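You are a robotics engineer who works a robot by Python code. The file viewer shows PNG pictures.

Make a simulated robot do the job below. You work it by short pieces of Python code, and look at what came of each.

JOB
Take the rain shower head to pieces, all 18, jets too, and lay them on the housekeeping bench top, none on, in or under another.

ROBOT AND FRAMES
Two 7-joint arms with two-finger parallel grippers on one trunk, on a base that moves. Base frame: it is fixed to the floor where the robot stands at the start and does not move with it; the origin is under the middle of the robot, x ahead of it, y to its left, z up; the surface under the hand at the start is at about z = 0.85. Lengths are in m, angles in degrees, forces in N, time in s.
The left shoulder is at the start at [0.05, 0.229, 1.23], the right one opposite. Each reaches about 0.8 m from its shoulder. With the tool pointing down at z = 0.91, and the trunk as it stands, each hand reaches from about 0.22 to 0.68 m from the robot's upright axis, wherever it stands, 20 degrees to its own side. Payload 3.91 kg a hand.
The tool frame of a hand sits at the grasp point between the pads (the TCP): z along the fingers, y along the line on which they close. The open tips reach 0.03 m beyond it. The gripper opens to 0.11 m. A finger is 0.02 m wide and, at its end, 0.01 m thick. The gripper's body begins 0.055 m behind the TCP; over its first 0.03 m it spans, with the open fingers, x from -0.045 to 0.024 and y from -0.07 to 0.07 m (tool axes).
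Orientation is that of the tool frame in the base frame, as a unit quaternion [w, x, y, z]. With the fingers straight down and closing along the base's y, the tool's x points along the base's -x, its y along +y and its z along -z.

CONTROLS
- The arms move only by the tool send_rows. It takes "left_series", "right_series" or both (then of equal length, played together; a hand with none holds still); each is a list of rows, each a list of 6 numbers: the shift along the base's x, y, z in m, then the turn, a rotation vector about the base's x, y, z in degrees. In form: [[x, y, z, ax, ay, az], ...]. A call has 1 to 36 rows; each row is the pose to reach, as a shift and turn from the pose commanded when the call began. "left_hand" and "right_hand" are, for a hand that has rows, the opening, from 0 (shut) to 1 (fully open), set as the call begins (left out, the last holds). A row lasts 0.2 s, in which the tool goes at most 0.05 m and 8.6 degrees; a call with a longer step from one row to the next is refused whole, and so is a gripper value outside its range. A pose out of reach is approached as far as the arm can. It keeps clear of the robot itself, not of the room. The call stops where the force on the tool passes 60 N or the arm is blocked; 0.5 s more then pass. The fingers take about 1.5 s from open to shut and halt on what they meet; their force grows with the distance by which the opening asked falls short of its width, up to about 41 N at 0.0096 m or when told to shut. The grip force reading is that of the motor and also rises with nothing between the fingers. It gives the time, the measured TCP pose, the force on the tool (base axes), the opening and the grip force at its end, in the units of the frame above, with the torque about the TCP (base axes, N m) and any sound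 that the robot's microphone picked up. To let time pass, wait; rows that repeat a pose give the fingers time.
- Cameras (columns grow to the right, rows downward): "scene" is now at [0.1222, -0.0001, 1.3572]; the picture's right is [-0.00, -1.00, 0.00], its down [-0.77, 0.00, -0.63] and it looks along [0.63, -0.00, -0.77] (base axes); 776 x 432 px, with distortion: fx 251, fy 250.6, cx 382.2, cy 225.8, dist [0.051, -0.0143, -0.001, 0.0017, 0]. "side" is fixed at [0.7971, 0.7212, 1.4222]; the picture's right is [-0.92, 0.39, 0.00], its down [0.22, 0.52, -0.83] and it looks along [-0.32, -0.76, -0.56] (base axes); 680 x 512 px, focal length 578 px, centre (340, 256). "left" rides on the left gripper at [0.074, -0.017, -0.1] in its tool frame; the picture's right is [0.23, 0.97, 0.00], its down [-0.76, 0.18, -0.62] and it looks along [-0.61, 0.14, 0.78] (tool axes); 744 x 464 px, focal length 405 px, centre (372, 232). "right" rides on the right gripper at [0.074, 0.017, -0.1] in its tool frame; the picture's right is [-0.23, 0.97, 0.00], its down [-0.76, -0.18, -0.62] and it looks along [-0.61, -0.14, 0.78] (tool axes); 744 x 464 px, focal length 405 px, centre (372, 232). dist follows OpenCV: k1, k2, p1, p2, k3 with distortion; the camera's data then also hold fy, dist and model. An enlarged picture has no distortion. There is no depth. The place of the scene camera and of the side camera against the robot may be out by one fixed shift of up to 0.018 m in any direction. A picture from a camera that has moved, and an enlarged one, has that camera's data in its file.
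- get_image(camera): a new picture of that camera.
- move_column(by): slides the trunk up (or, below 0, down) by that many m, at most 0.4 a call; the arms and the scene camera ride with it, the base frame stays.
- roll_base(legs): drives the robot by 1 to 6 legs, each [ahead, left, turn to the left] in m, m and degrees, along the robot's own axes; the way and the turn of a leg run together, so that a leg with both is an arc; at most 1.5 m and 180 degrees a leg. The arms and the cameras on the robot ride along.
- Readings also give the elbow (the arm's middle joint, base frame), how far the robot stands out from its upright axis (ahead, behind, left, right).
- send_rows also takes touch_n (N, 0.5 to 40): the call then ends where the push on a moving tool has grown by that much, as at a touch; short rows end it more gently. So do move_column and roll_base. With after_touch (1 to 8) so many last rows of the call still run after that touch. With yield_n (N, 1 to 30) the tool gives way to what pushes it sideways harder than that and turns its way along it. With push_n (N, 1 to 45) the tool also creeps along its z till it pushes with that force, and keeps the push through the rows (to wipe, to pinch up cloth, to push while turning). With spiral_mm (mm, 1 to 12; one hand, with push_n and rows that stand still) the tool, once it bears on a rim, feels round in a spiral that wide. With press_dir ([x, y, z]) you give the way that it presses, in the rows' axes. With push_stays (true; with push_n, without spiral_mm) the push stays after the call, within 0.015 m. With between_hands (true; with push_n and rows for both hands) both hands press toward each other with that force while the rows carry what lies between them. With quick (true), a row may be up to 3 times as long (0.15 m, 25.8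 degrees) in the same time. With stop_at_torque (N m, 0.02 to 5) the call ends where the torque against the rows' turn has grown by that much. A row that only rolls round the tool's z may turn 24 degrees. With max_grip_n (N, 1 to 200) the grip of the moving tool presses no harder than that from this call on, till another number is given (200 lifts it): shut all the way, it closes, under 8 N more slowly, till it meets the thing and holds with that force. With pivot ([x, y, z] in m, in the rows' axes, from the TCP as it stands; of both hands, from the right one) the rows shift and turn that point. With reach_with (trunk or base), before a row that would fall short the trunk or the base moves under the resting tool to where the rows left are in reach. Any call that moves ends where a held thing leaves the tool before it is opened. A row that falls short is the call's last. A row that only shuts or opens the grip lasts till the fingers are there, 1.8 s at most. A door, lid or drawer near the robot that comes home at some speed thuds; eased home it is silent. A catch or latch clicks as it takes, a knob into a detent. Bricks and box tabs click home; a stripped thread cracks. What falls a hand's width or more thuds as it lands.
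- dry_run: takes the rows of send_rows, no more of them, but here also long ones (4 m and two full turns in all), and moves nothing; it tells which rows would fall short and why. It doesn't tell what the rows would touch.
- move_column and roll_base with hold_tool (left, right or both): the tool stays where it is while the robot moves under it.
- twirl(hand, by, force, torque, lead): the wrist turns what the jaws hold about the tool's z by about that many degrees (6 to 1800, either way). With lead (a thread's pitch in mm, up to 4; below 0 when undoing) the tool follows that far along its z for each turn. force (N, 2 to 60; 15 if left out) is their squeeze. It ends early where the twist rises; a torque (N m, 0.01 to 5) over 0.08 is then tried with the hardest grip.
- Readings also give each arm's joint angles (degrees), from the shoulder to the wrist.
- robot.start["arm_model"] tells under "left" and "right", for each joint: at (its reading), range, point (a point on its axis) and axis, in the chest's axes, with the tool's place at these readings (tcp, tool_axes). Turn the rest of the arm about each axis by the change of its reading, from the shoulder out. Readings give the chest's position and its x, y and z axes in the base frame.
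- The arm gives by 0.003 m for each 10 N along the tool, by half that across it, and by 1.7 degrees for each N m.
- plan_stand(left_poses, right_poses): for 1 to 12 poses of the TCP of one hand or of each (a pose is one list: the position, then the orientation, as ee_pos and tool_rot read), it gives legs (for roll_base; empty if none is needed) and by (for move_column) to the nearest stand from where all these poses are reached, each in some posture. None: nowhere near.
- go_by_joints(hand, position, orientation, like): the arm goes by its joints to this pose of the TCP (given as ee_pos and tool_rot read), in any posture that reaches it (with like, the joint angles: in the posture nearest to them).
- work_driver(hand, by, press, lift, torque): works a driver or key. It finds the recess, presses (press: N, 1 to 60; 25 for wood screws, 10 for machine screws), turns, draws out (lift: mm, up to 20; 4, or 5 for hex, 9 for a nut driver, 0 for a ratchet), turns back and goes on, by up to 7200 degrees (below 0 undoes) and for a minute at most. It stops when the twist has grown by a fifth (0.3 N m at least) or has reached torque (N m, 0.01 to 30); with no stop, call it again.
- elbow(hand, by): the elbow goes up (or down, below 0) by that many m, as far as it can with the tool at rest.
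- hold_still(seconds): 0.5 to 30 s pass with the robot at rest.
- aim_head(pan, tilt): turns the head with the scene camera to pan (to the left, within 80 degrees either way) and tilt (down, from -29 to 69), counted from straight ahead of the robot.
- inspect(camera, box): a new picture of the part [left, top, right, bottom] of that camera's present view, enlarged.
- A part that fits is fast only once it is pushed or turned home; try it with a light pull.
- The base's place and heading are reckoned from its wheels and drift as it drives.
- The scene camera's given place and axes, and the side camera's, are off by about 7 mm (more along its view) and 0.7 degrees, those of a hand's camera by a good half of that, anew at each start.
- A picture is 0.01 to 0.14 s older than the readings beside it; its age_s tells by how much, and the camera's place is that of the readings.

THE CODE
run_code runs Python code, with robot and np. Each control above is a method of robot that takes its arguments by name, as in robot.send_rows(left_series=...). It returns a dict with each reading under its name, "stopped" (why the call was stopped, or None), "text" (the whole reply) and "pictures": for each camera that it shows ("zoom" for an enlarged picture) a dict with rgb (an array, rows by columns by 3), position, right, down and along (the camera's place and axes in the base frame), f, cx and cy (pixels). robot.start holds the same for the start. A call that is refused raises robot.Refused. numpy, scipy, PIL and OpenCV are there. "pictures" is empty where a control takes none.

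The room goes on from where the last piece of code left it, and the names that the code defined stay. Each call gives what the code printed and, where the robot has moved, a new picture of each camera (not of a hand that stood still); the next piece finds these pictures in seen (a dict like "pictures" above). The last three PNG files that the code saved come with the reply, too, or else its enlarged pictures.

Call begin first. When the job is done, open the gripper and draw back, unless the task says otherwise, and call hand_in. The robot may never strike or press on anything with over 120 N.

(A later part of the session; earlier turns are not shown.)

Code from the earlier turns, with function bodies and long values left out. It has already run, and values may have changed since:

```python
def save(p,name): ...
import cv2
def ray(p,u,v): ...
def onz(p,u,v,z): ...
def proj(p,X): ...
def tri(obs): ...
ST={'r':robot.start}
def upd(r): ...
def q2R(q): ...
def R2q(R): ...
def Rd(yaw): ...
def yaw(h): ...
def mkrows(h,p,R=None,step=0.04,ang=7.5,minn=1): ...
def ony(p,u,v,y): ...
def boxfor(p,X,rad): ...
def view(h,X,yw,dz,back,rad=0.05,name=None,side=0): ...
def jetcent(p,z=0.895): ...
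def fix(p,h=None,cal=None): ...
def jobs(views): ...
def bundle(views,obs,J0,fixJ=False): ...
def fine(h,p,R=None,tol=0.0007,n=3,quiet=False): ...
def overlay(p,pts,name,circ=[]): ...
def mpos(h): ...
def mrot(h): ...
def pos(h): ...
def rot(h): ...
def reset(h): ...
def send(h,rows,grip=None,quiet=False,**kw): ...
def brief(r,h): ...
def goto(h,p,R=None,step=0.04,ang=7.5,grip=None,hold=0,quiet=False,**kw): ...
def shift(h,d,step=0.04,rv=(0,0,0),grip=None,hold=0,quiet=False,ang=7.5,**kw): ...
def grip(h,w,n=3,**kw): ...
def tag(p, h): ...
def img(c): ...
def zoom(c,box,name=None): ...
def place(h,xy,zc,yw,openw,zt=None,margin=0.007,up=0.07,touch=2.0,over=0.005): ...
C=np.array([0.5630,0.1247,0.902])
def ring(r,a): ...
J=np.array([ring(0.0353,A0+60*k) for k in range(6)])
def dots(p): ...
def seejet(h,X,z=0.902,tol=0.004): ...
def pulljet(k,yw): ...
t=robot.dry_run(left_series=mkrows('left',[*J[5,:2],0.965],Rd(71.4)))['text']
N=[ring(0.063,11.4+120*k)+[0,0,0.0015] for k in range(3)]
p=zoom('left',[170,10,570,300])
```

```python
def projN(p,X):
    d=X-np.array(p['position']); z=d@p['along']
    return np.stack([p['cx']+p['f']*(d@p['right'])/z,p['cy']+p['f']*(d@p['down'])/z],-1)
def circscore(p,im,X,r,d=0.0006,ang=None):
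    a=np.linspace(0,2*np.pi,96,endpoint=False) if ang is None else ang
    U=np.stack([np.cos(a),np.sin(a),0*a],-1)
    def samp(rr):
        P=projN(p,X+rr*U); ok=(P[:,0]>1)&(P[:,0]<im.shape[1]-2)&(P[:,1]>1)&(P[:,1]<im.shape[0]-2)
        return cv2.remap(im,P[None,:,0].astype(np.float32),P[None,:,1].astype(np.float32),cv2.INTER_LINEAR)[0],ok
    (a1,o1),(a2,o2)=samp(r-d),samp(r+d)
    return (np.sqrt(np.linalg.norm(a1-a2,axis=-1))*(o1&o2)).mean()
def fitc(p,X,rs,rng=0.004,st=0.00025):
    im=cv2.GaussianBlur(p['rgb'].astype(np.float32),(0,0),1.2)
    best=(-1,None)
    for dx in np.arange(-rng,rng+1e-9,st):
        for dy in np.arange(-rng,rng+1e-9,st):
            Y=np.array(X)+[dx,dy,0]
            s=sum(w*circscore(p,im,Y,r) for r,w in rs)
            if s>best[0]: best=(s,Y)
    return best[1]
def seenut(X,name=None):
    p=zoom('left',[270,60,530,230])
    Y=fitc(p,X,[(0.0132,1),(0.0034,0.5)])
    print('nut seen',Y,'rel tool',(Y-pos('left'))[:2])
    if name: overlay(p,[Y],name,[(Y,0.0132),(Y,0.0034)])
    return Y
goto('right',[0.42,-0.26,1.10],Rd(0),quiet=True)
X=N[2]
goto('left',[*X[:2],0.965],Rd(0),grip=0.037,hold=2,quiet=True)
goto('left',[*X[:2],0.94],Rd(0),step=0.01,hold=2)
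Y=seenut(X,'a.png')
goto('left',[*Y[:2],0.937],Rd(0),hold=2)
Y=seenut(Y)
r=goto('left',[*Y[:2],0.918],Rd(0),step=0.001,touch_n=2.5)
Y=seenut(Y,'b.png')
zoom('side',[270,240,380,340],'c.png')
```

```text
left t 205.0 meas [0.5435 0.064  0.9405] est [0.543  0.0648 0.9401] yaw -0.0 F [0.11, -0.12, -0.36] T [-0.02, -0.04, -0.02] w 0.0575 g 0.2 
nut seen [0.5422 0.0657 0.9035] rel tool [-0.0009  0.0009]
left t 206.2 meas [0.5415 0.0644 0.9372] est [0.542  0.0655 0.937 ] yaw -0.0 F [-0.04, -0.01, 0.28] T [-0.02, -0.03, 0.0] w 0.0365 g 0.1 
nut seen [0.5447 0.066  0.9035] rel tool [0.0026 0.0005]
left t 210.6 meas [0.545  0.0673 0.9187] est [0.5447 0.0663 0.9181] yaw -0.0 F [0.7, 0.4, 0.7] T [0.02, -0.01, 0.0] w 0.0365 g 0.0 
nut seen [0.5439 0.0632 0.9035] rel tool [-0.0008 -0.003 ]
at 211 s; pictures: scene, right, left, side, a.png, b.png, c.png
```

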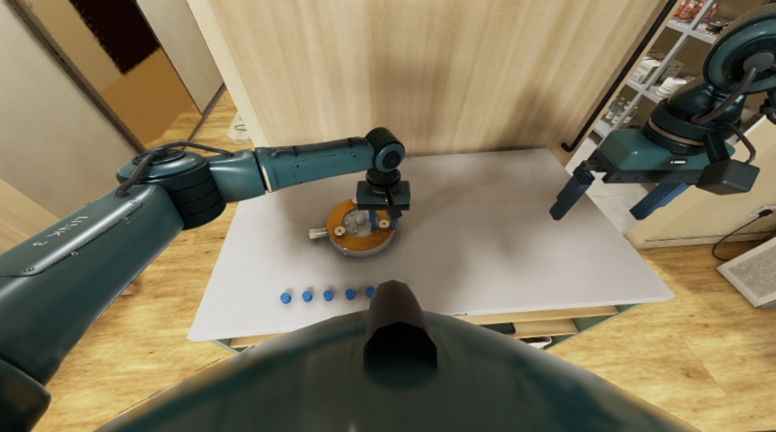

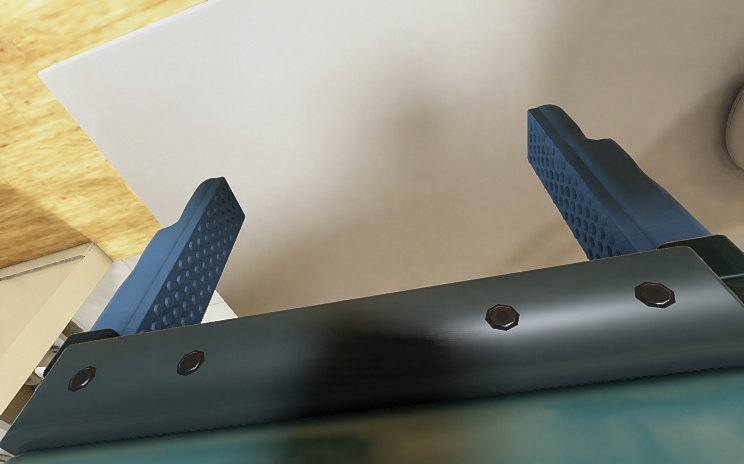

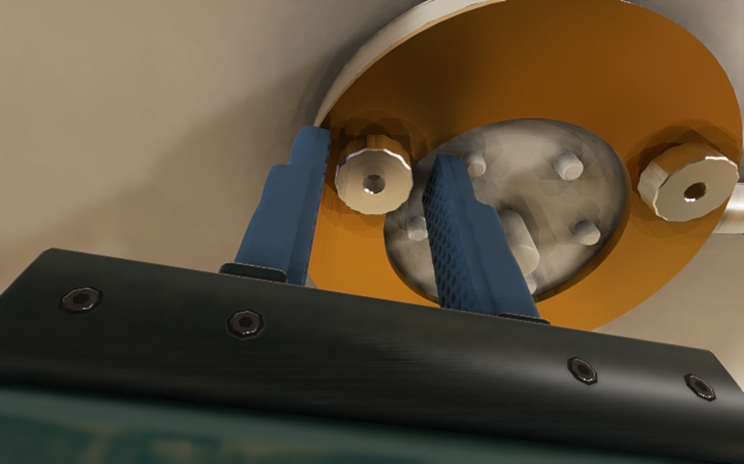

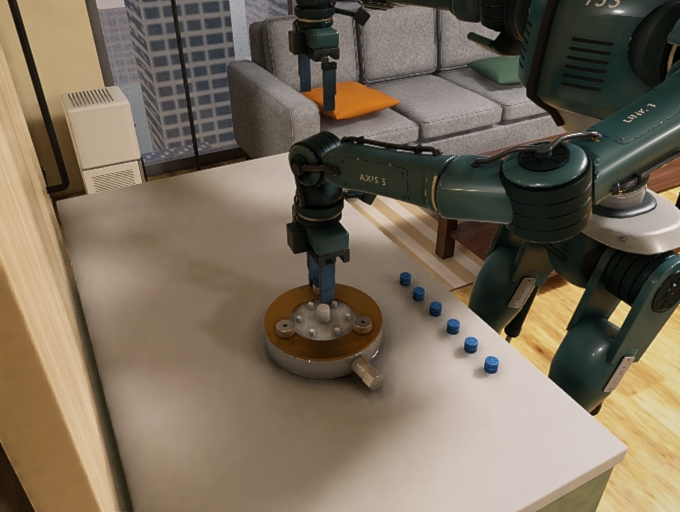

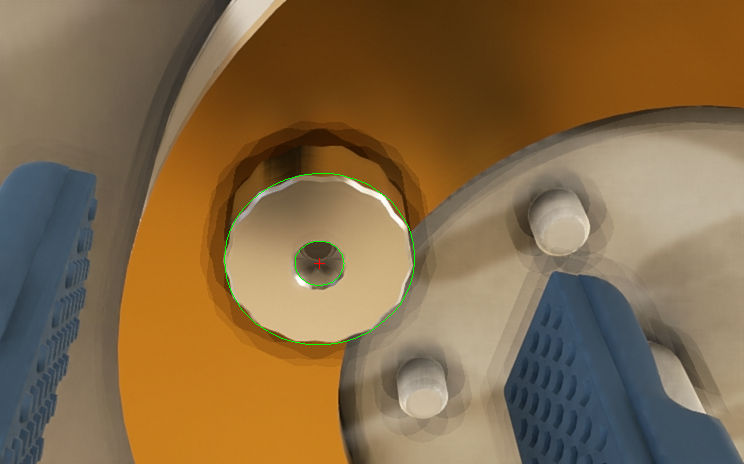

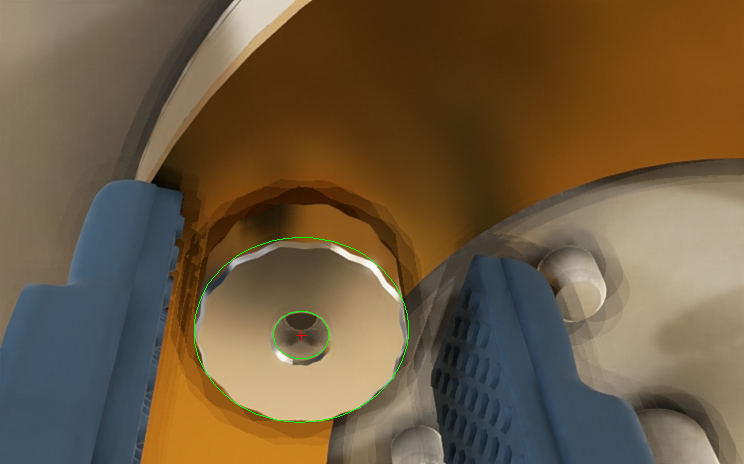

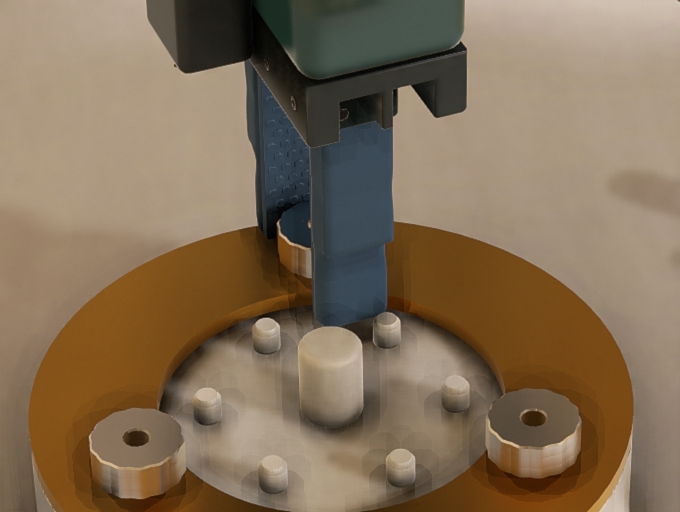

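```python
def tag(p,h):
    q=dict(p); q['tp']=mpos(h); q['tR']=mrot(h); q['raw']=dict(q)
    return fix(q,h)
def seenut(X,name=None):
    p=zoom('left',[270,60,530,230])
    Y=fitc(p,X,[(0.0129,1),(0.0035,0.5)])
    print('nut seen',Y,'rel tool',(Y-mpos('left'))[:2])
    if name: overlay(p,[Y],name,[(Y,0.0129),(Y,0.0035)])
    return Y
goto('left',[0.5438,0.0647,0.922],Rd(0),hold=2,step=0.002)
Y=seenut(Y)
r=grip('left',0.0,n=6,max_grip_n=25)
Y=seenut(Y,'a.png')
for i in range(3):
    r=shift('left',[0,0,0],rv=[0,0,10],ang=2.5,hold=1,stop_at_torque=0.6)
    if r['stopped']: break
Y=seenut(Y,'b.png')
zoom('side',[258,270,392,395],'c.png')
```

```text
left t 211.7 meas [0.5438 0.0645 0.9214] est [0.5438 0.0647 0.9219] yaw -0.0 F [0.09, 0.23, -0.53] T [0.03, -0.03, -0.01] w 0.0365 g 0.1 
nut seen [0.5434 0.065  0.9035] rel tool [-0.0004  0.0005]
left t 213.7 meas [0.5436 0.0649 0.9223] est [0.5438 0.0647 0.922 ] yaw 0.0 F [-0.44, 1.81, 0.07] T [-0.02, 0.03, -0.01] w 0.0245 g 21.6 
nut seen [0.5434 0.0647 0.9035] rel tool [-0.0002 -0.0002]
left t 214.8 meas [0.5436 0.0649 0.9223] est [0.5437 0.0647 0.922 ] yaw 10.0 F [0.2, 0.6, 0.6] T [-0.02, 0.01, -0.08] w 0.0245 g 21.3 
left t 215.9 meas [0.5436 0.065  0.9223] est [0.5437 0.0648 0.9221] yaw 20.0 F [1.3, 0.8, -0.4] T [0.0, 0.0, -0.06] w 0.0245 g 21.6 
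left t 217.0 meas [0.5436 0.065  0.9224] est [0.5437 0.0648 0.9221] yaw 29.9 F [0.5, 0.3, 1.1] T [0.0, 0.05, -0.07] w 0.0245 g 21.4 
nut seen [0.5444 0.0662 0.9035] rel tool [0.0008 0.0012]
at 217 s; pictures: scene, left, side, a.png, b.png, c.png
```

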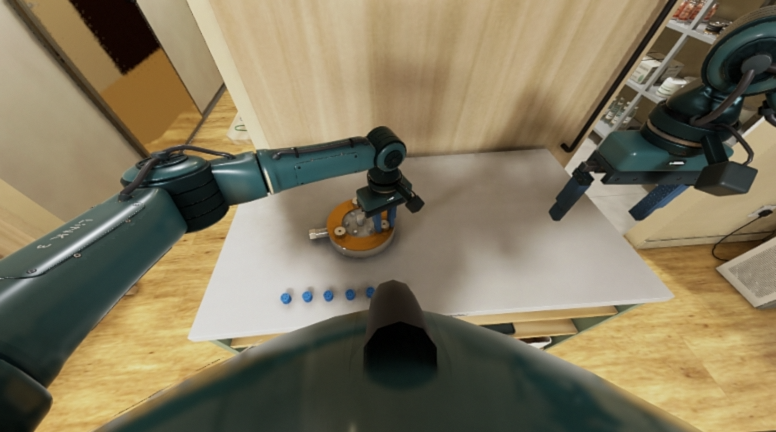

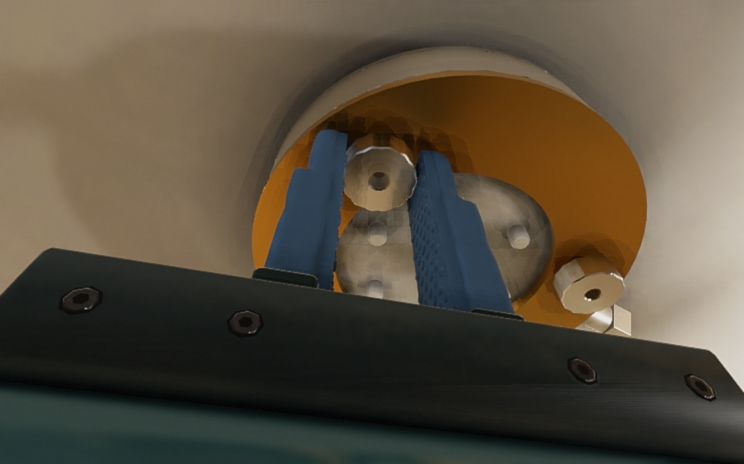

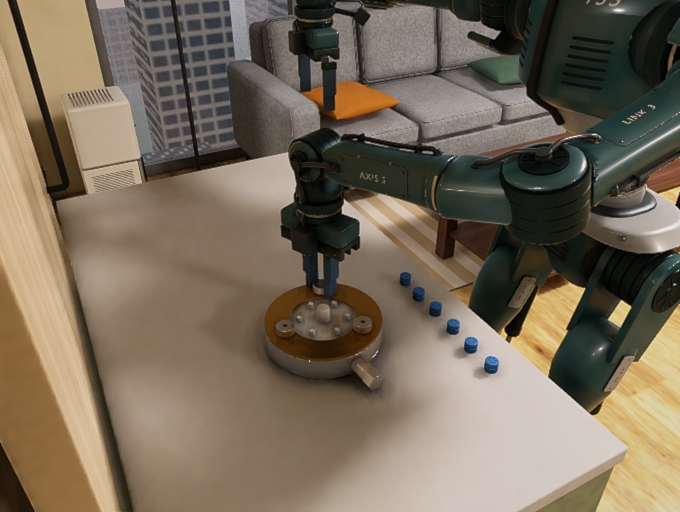

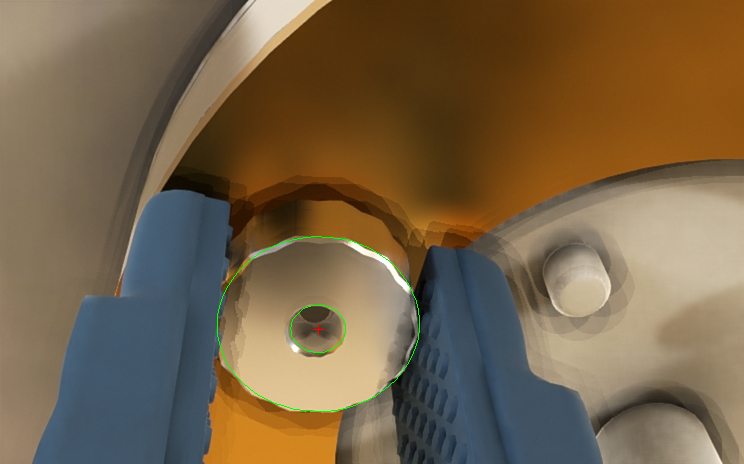

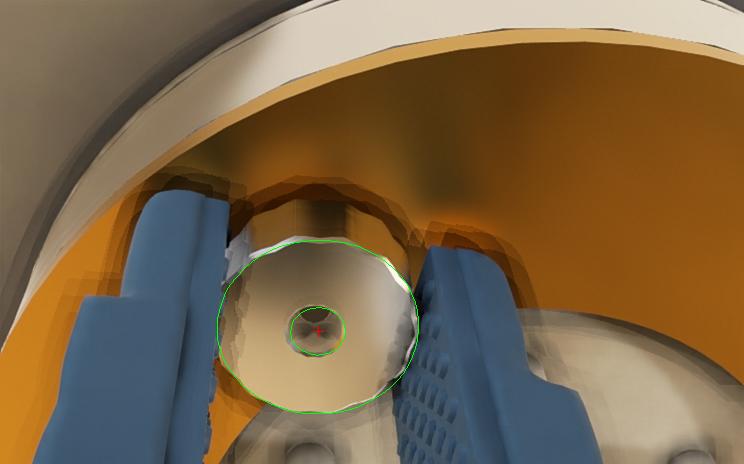

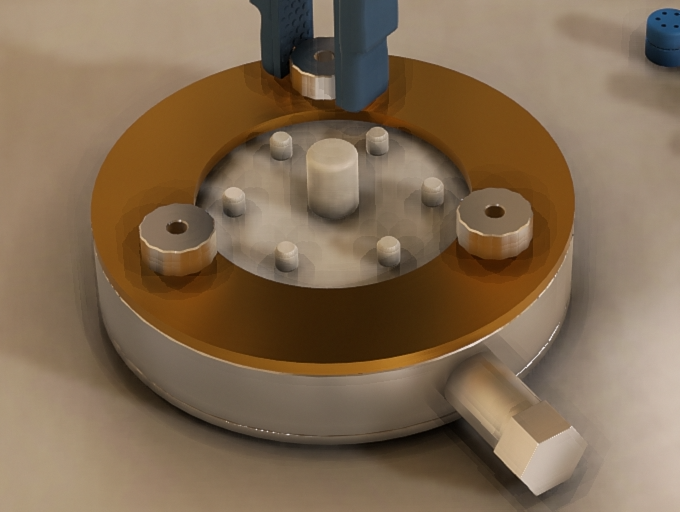

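```python
r=upd(robot.twirl(hand='left',by=-360,force=20,lead=-1.25)); reset('left')
print(r['text'])
zoom('left',[270,60,530,230],'a.png')
zoom('side',[258,270,392,395],'c.png')
```

```text
clock: 246.6
left_ee_pos: [0.5438, 0.0653, 0.9228]
left_tool_rot: [-0.001, -0.26, 0.966, -0.001]
left_wrist_force: [-0.2, -0.8, 0.5]
left_mean force: [0.09, -0.14, -0.03]
left_torque: [0.01, 0.0, 0.01]
left_width: 0.0387
left_finger_force: 0.1
left_joint angles: [58.6, 5.8, -65.5, 71.8, 53.7, -97.3, 87.0]
left_elbow: [0.3681, 0.3061, 1.0846]
right_ee_pos: [0.4217, -0.2595, 1.1009]
right_tool_rot: [0.001, -0.002, 1.0, 0.002]
right_wrist_force: [0.9, -0.2, -0.5]
right_mean force: [-0.18, 0.01, 0.16]
right_torque: [0.01, 0.05, -0.02]
right_width: 0.1101
right_finger_force: 0.0
right_joint angles: [77.4, 73.3, -65.6, 119.6, -86.9, 102.2, -134.2]
right_elbow: [0.2003, -0.4586, 1.2245]
trunk travel left (down, up): [-0.46, 0.043]
robot x, y, heading: [0.0457, 0.0661, 0.1]
stands out: [0.546, 0.295, 0.313, 0.588]
chest position: [0.0466, 0.0641, 1.2408]
chest axes: [[1.0, -0.0007, 0.0], [0.0007, 1.0, 0.0], [0.0, 0.0, 1.0]]
head pan, tilt: [-0.1, 50.7]
stops so far: 1
fingers rolled: -360.0
strokes: 3
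at 247 s; pictures: scene, left, side, a.png, c.png
```

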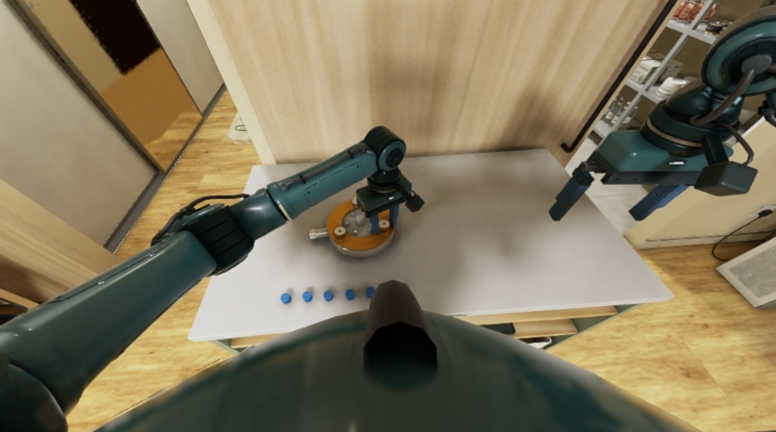

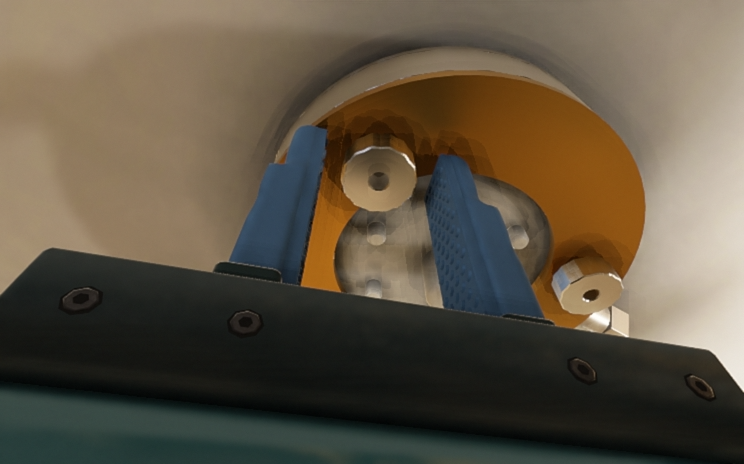

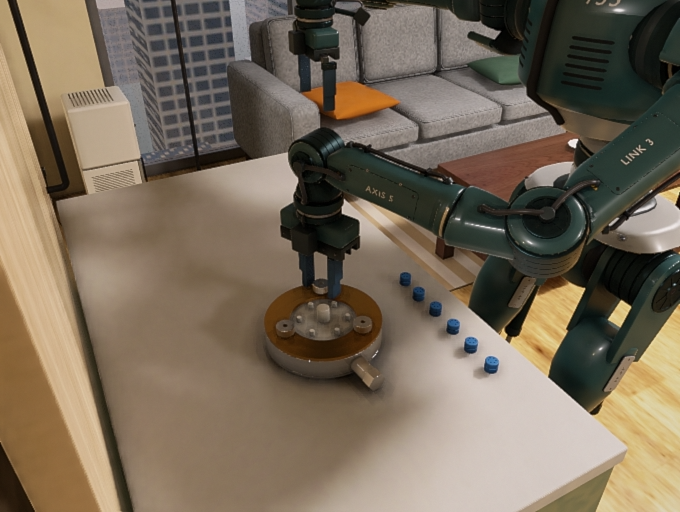

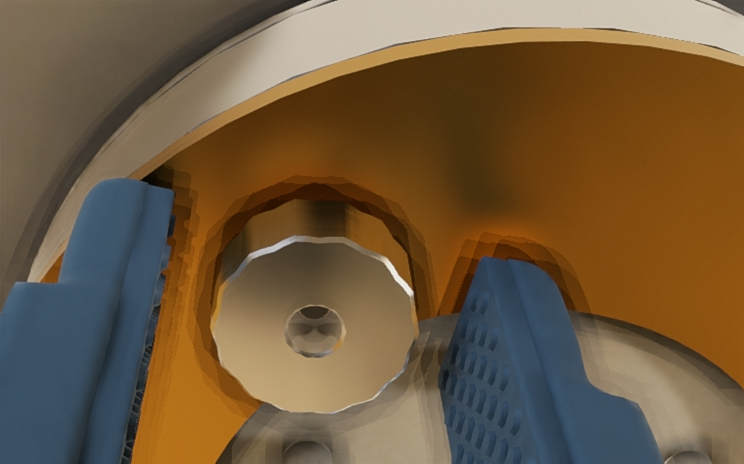

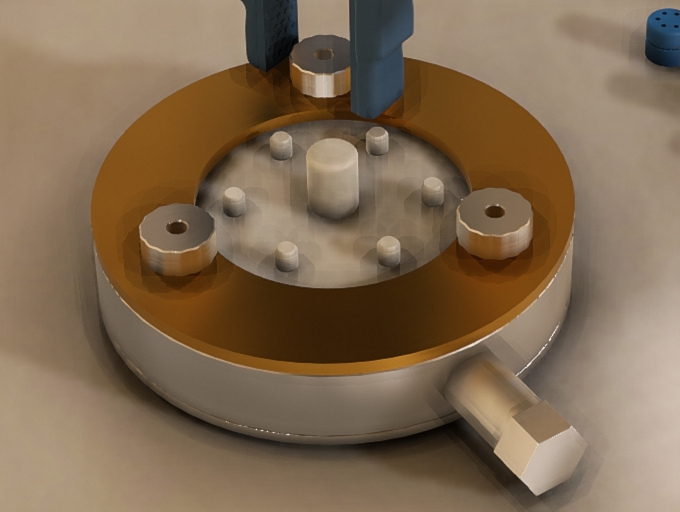

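```python
r=upd(robot.twirl(hand='left',by=-1440,force=20,lead=-1.0)); reset('left')
print(r['text'])
zoom('left',[270,60,530,230],'a.png')
zoom('side',[258,250,392,375],'c.png')
```

```text
clock: 318.2
left_ee_pos: [0.5435, 0.0653, 0.9251]
left_tool_rot: [-0.006, 0.867, -0.498, 0.001]
left_wrist_force: [-0.6, 0.2, 0.5]
left_mean force: [0.11, -0.15, 0.02]
left_torque: [-0.01, 0.02, 0.0]
left_width: 0.0393
left_finger_force: 0.1
left_joint angles: [42.4, -7.9, -35.4, 72.4, 18.5, -111.0, 159.2]
left_elbow: [0.3161, 0.2393, 1.0248]
right_ee_pos: [0.4217, -0.2595, 1.1009]
right_tool_rot: [0.001, -0.002, 1.0, 0.002]
right_wrist_force: [-0.5, 0.3, -0.7]
right_mean force: [0.02, 0.01, -0.17]
right_torque: [0.0, -0.03, -0.01]
right_width: 0.1101
right_finger_force: 0.1
right_joint angles: [77.4, 73.3, -65.5, 119.6, -86.9, 102.2, -134.2]
right_elbow: [0.2003, -0.4586, 1.2245]
trunk travel left (down, up): [-0.46, 0.043]
robot x, y, heading: [0.0457, 0.0661, 0.1]
stands out: [0.572, 0.295, 0.295, 0.588]
chest position: [0.0466, 0.0641, 1.2406]
chest axes: [[1.0, -0.0007, 0.0], [0.0007, 1.0, 0.0], [0.0, 0.0, 1.0]]
head pan, tilt: [-0.1, 50.7]
stops so far: 1
fingers rolled: -990.0
strokes: 7
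at 318 s; pictures: scene, left, side, a.png, c.png
```

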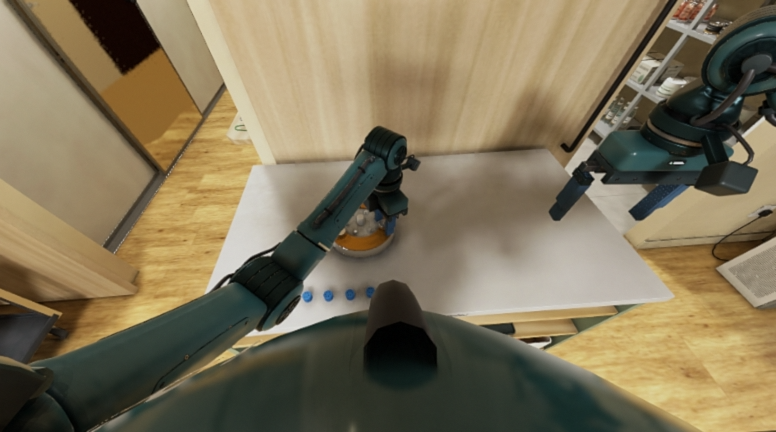

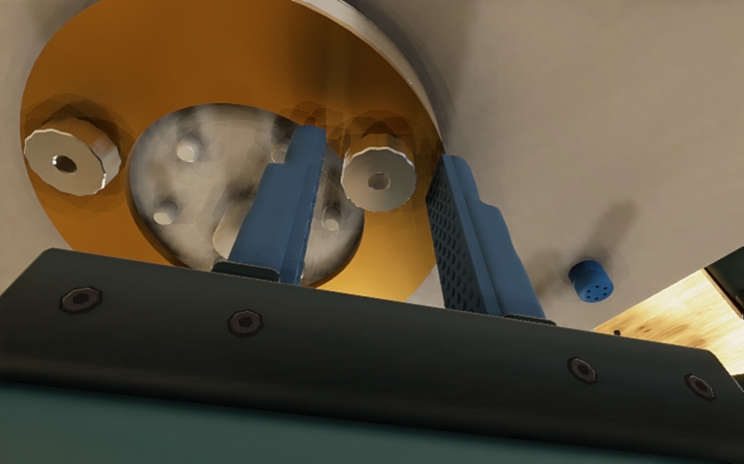

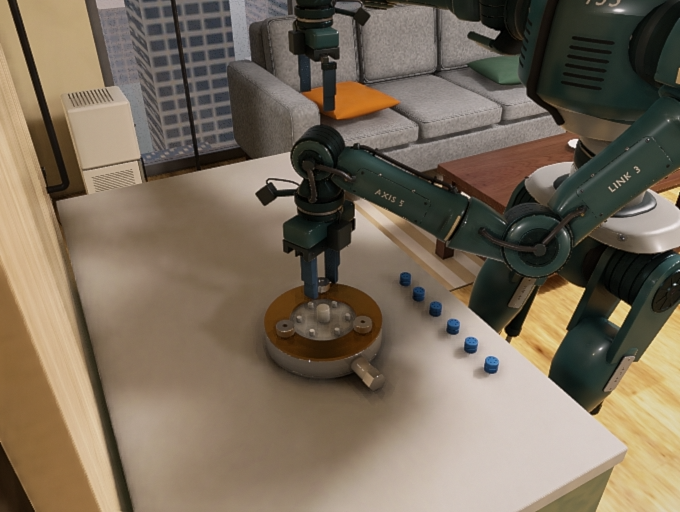

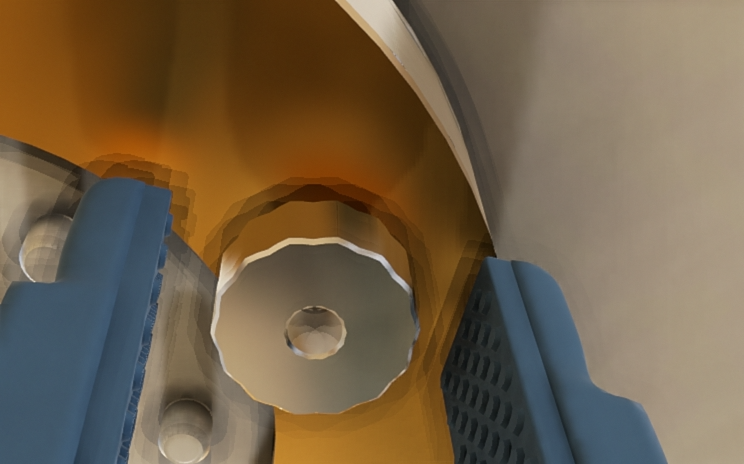

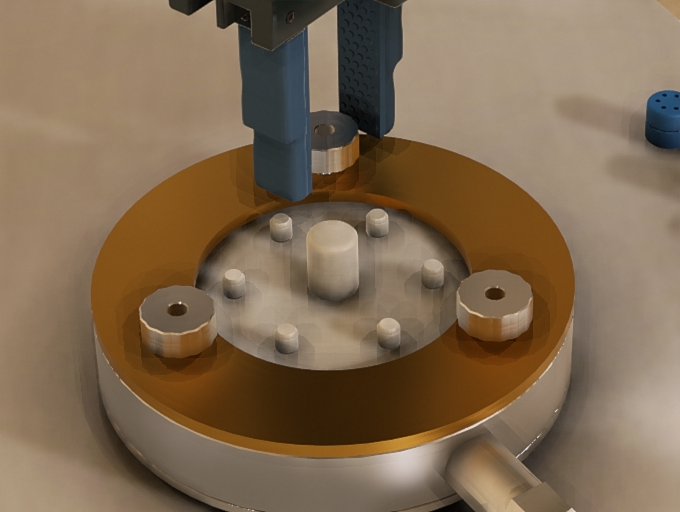

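```python
r=shift('left',[0,0,0],rv=[0,0,-170],ang=15,hold=1,touch_n=6)
r=upd(robot.elbow(hand='left',by=0.15)); print(r['left_elbow'],r['left_joint angles'],r['stopped']); brief(r,'left')
Y=seenut(np.array([0.5436,0.065,0.9073]),'b.png')
```

```text
left t 321.1 meas [0.5438 0.0656 0.9247] est [0.5436 0.0655 0.9249] yaw -49.9 F [0.2, 0.7, 0.3] T [-0.02, 0.01, 0.0] w 0.0393 g 0.1 
[0.4077, 0.306, 1.2322] [90.4, 6.2, -114.9, 72.5, 98.9, -66.0, 14.6] None
left t 322.9 meas [0.5444 0.0658 0.9253] est [0.5436 0.0655 0.9249] yaw -49.9 F [0.3, 0.6, -0.7] T [-0.02, 0.0, 0.04] w 0.0393 g 0.0 
nut seen [0.5446 0.0653 0.9073] rel tool [ 0.0002 -0.0005]
at 323 s; pictures: scene, left, side, b.png
```

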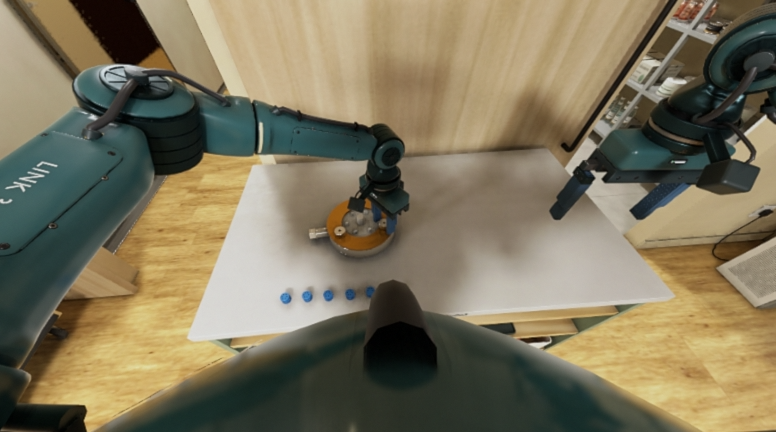

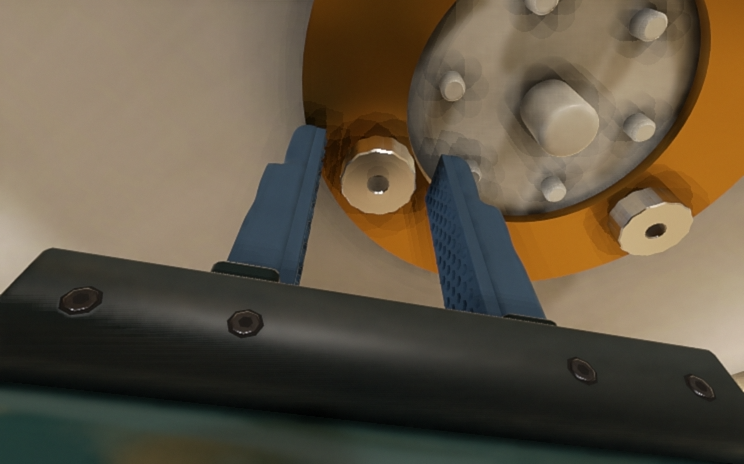

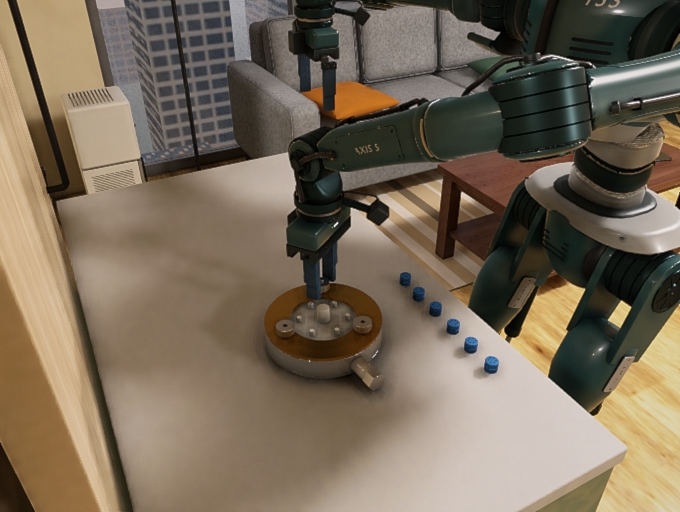

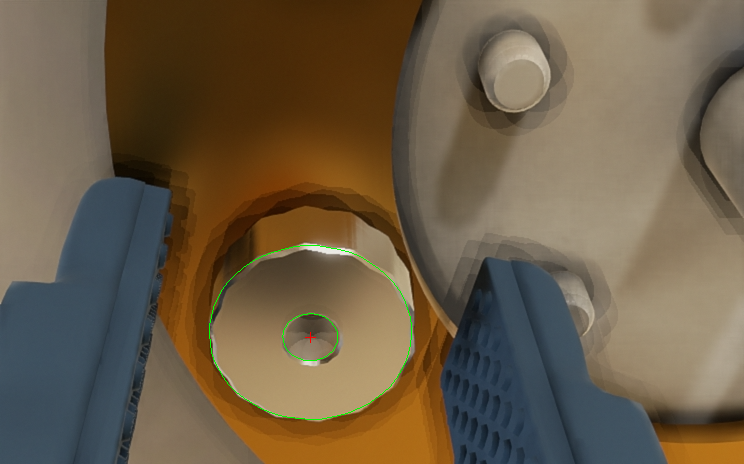

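```python
def tw(by=-900):
    r=upd(robot.twirl(hand='left',by=by,force=20,lead=-1.0)); reset('left')
    brief(r,'left'); print(r['left_elbow'],r['text'].split('stops so far')[-1]); return r
r=tw()
zoom('left',[270,60,530,230],'a.png')
zoom('side',[258,250,392,375],'c.png')
```

```text
left t 330.8 meas [0.5441 0.0638 0.9302] est [0.5441 0.0638 0.9302] yaw 90.3 F [0.0, 0.2, -1.0] T [-0.01, -0.01, 0.01] w 0.025 g 17.5 STOP it has come off its thread and is still held
[0.4059, 0.3085, 1.2275] : 1
fingers rolled: -140.0
strokes: 2
stopped: it has come off its thread and is still held
at 331 s; pictures: scene, left, side, a.png, c.png
```

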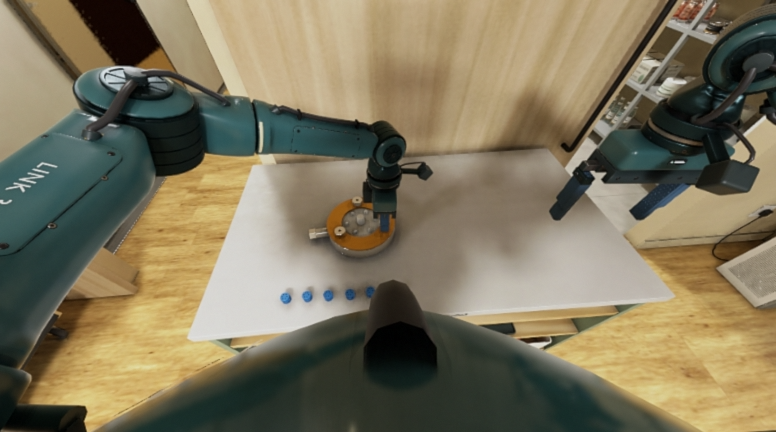

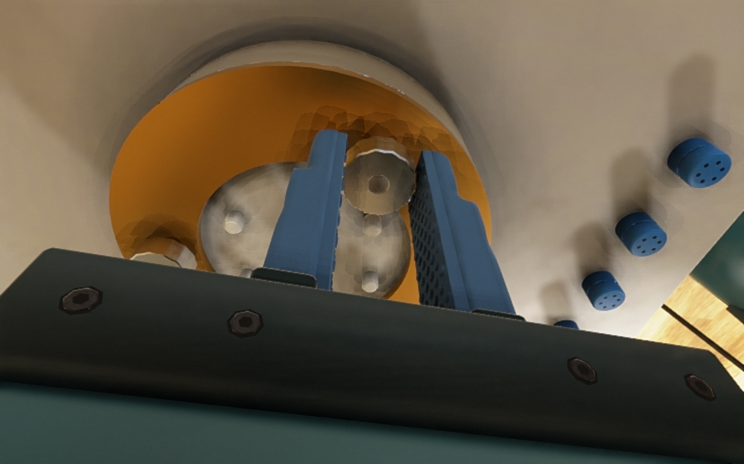

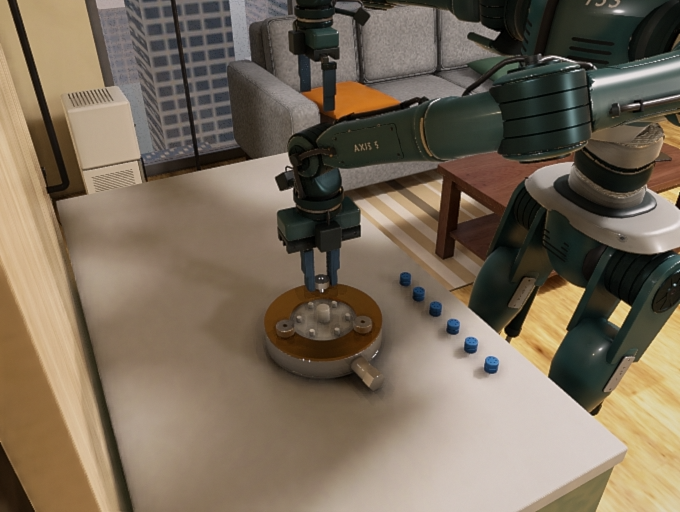

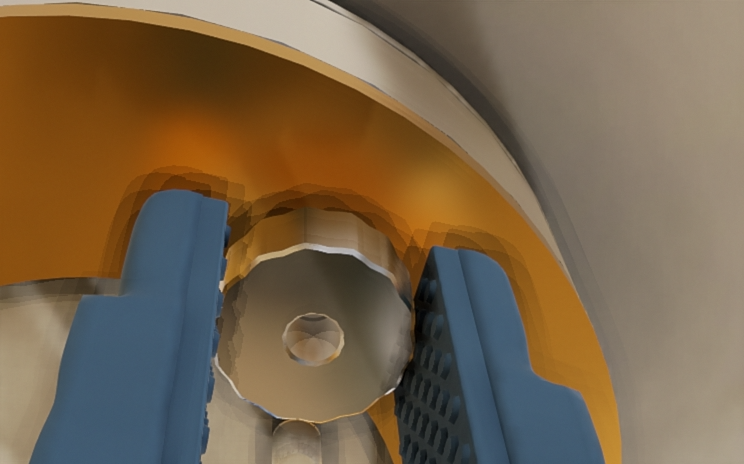

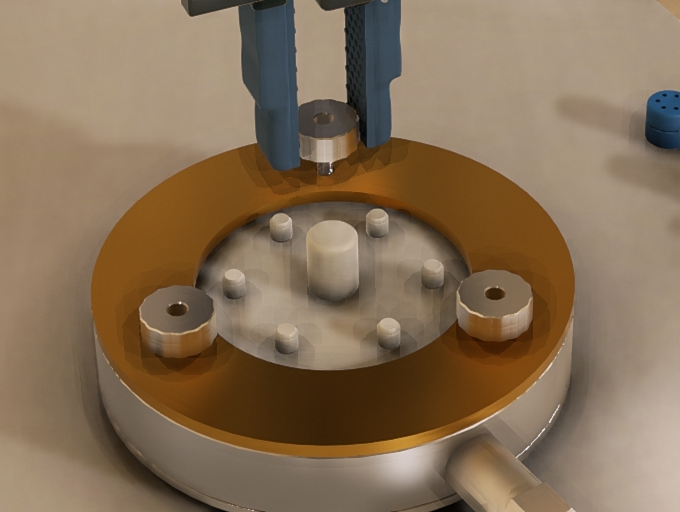

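```python
r=shift('left',[0,0,0.016],step=0.002,hold=1,touch_n=4)
if not r['stopped']: r=shift('left',[0,0,0.03],step=0.01,hold=1)
zoom('left',[270,20,570,230],'a.png')
zoom('side',[258,210,392,335],'c.png')
```

```text
left t 332.8 meas [0.543  0.0641 0.9474] est [0.5435 0.064  0.9468] yaw 90.3 F [-0.3, 0.5, 0.2] T [0.01, -0.01, 0.0] w 0.0252 g 23.8 
left t 333.8 meas [0.5439 0.067  0.9749] est [0.5437 0.065  0.9762] yaw 90.3 F [-0.5, -0.5, -0.5] T [0.02, 0.0, -0.03] w 0.0252 g 23.8
at 334 s; pictures: scene, left, side, a.png, c.png
```

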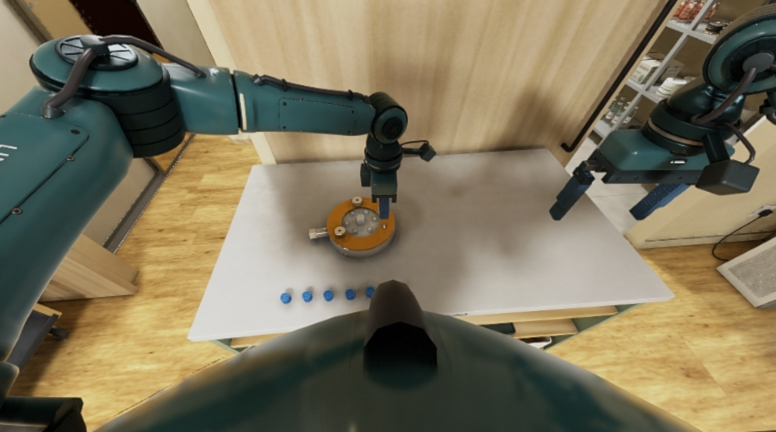

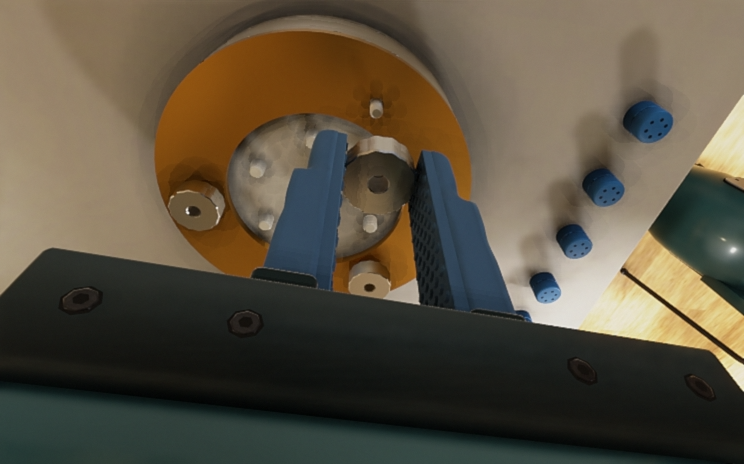

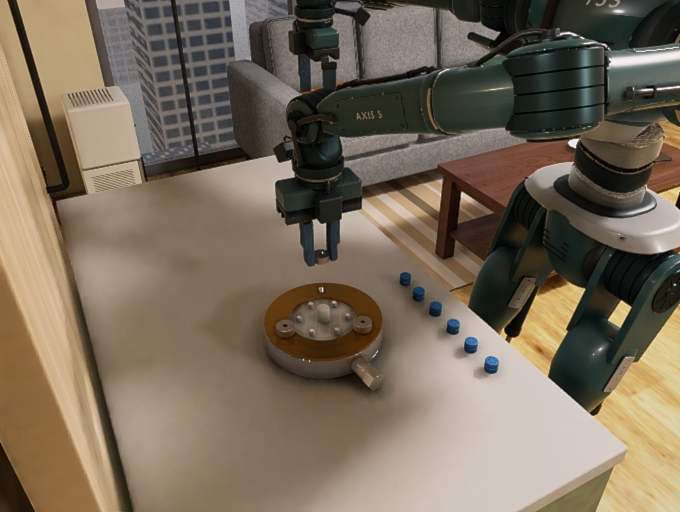

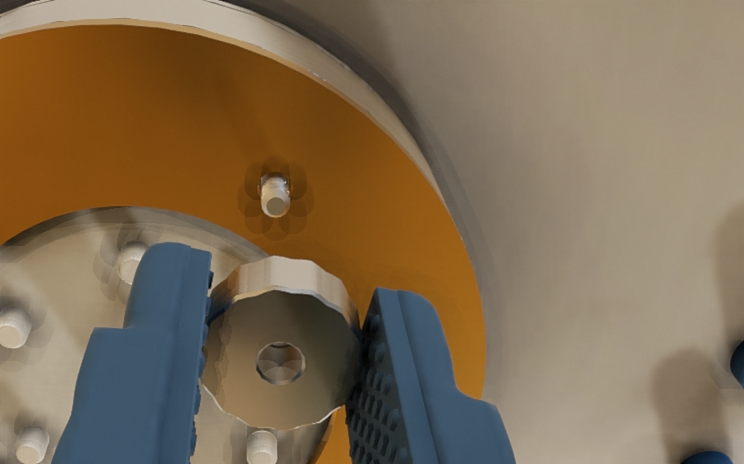

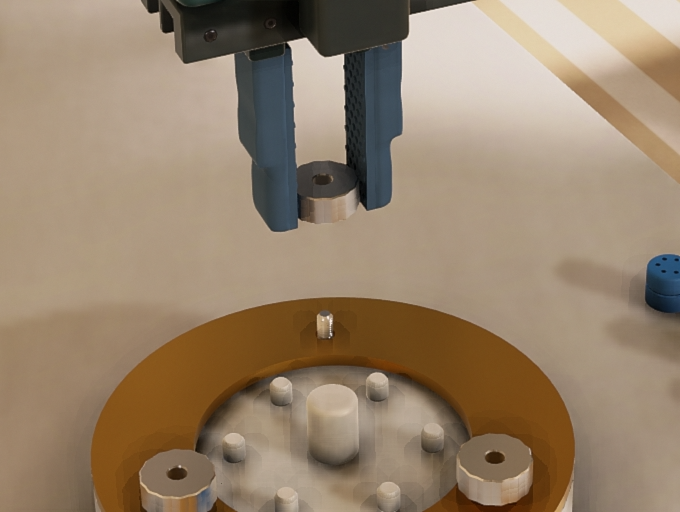

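```python
ok=place('left',[0.428,0.16],0.881,0,0.036,up=0.085)
zoom('left',[270,20,570,230],'a.png')
def onnut(X,yw=-60):
    goto('left',[*X[:2],0.965],Rd(yw),grip=0.037,hold=2,quiet=True)
    goto('left',[*X[:2],0.94],Rd(yw),step=0.01,hold=2,quiet=True)
    Y=seenut(X)
    r=goto('left',[*Y[:2],0.922],Rd(yw),step=0.002,touch_n=3,hold=1)
    if r['stopped']: return None
    Y2=seenut(Y,'b.png'); Y=(Y+Y2)/2
    r=goto('left',[*Y[:2],0.9215],Rd(yw),step=0.001,touch_n=3,hold=1)
    return None if r['stopped'] else Y
if ok: Y=onnut(N[1])
```

```text
left t 340.2 meas [0.4274 0.159  0.8824] est [0.4274 0.159  0.8824] yaw 0.1 F [-0.8, -0.7, 0.2] T [-0.01, 0.01, 0.0] w 0.0252 g 23.8 STOP stopped in row 7 (left hand): the force on the tool changed by as much as was asked; the c
nut seen [0.5221 0.171  0.9035] rel tool [ 0.0014 -0.0009]
left t 349.2 meas [0.5224 0.1711 0.9226] est [0.5221 0.171  0.9221] yaw -60.0 F [-0.2, -0.5, -0.2] T [-0.01, -0.01, -0.02] w 0.037 g 0.1 
nut seen [0.5228 0.171  0.9035] rel tool [ 0.0004 -0.0001]
left t 349.8 meas [0.5223 0.1713 0.9226] est [0.5224 0.171  0.9217] yaw -60.0 F [0.2, -0.6, -0.1] T [0.02, 0.03, 0.0] w 0.037 g 0.0
at 350 s; pictures: scene, left, side, a.png, b.png
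```

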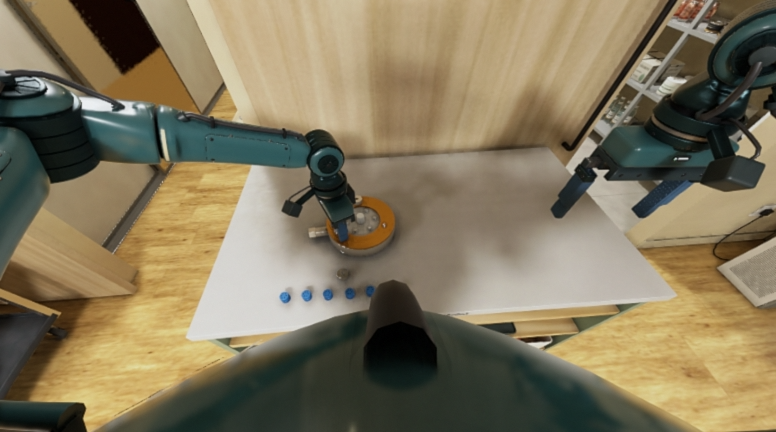

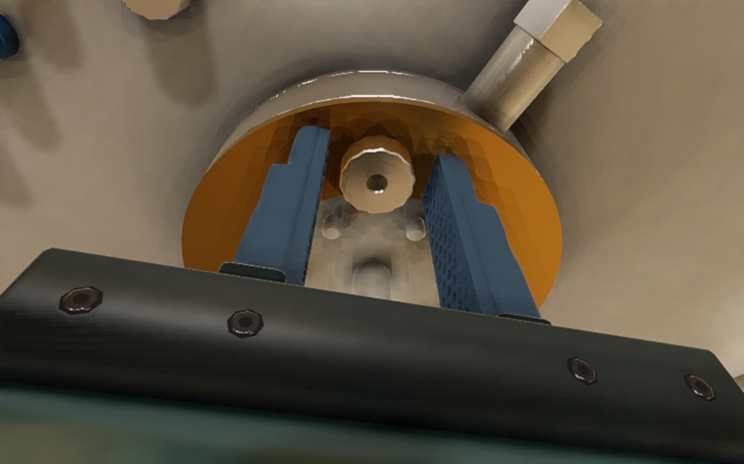

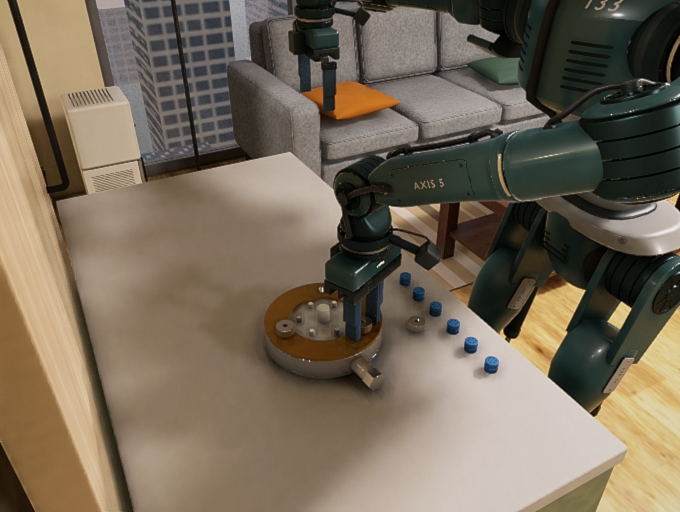

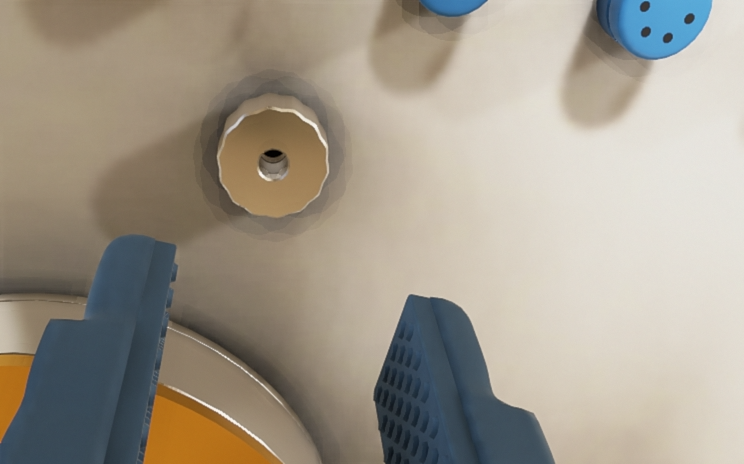

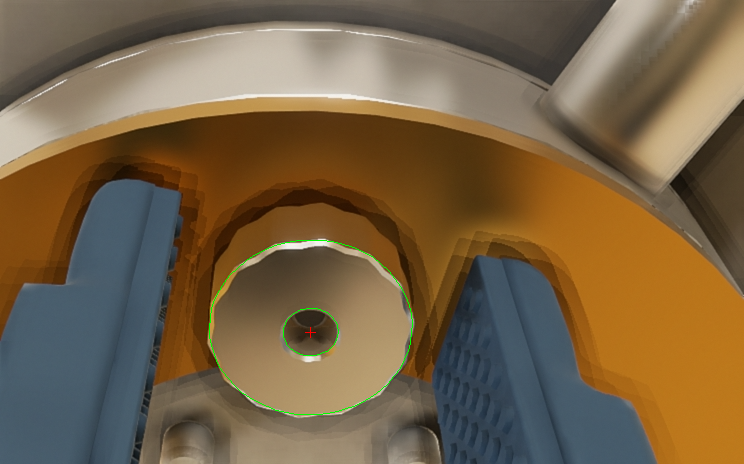

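```python
def unnut():
    for i in range(3):
        r=tw(-900)
        if r['stopped']: return r
        if r['left_elbow'][2]<1.12 or yaw('left')>60:
            shift('left',[0,0,0],rv=[0,0,-60-yaw('left')],ang=15,hold=1,touch_n=6)
            if ST['r']['left_elbow'][2]<1.12: upd(robot.elbow(hand='left',by=0.1))
    return r
r=unnut()
zoom('left',[270,60,530,230],'a.png')
zoom('side',[258,250,402,385],'c.png')
```

```text
left t 416.0 meas [0.523  0.1699 0.9252] est [0.523  0.1699 0.9252] yaw 90.3 F [-0.06, -0.01, -0.16] T [0.01, 0.0, -0.03] w 0.0374 g 0.0 
[0.3271, 0.3883, 1.0454] : 1
fingers rolled: -871.0
strokes: 7
left t 418.7 meas [0.5229 0.1704 0.9256] est [0.523  0.1701 0.9254] yaw -60.2 F [-0.2, 0.2, 0.1] T [0.0, 0.01, -0.02] w 0.0374 g 0.1 
left t 465.4 meas [0.5226 0.17   0.9319] est [0.5226 0.17   0.9319] yaw 90.5 F [0.7, 0.5, 0.1] T [0.02, 0.01, 0.01] w 0.0231 g 19.0 STOP it has come off its thread and is still held
[0.3354, 0.3937, 1.0614] : 1
fingers rolled: -690.0
strokes: 5
stopped: it has come off its thread and is still held
at 465 s; pictures: scene, left, side, a.png, c.png
```

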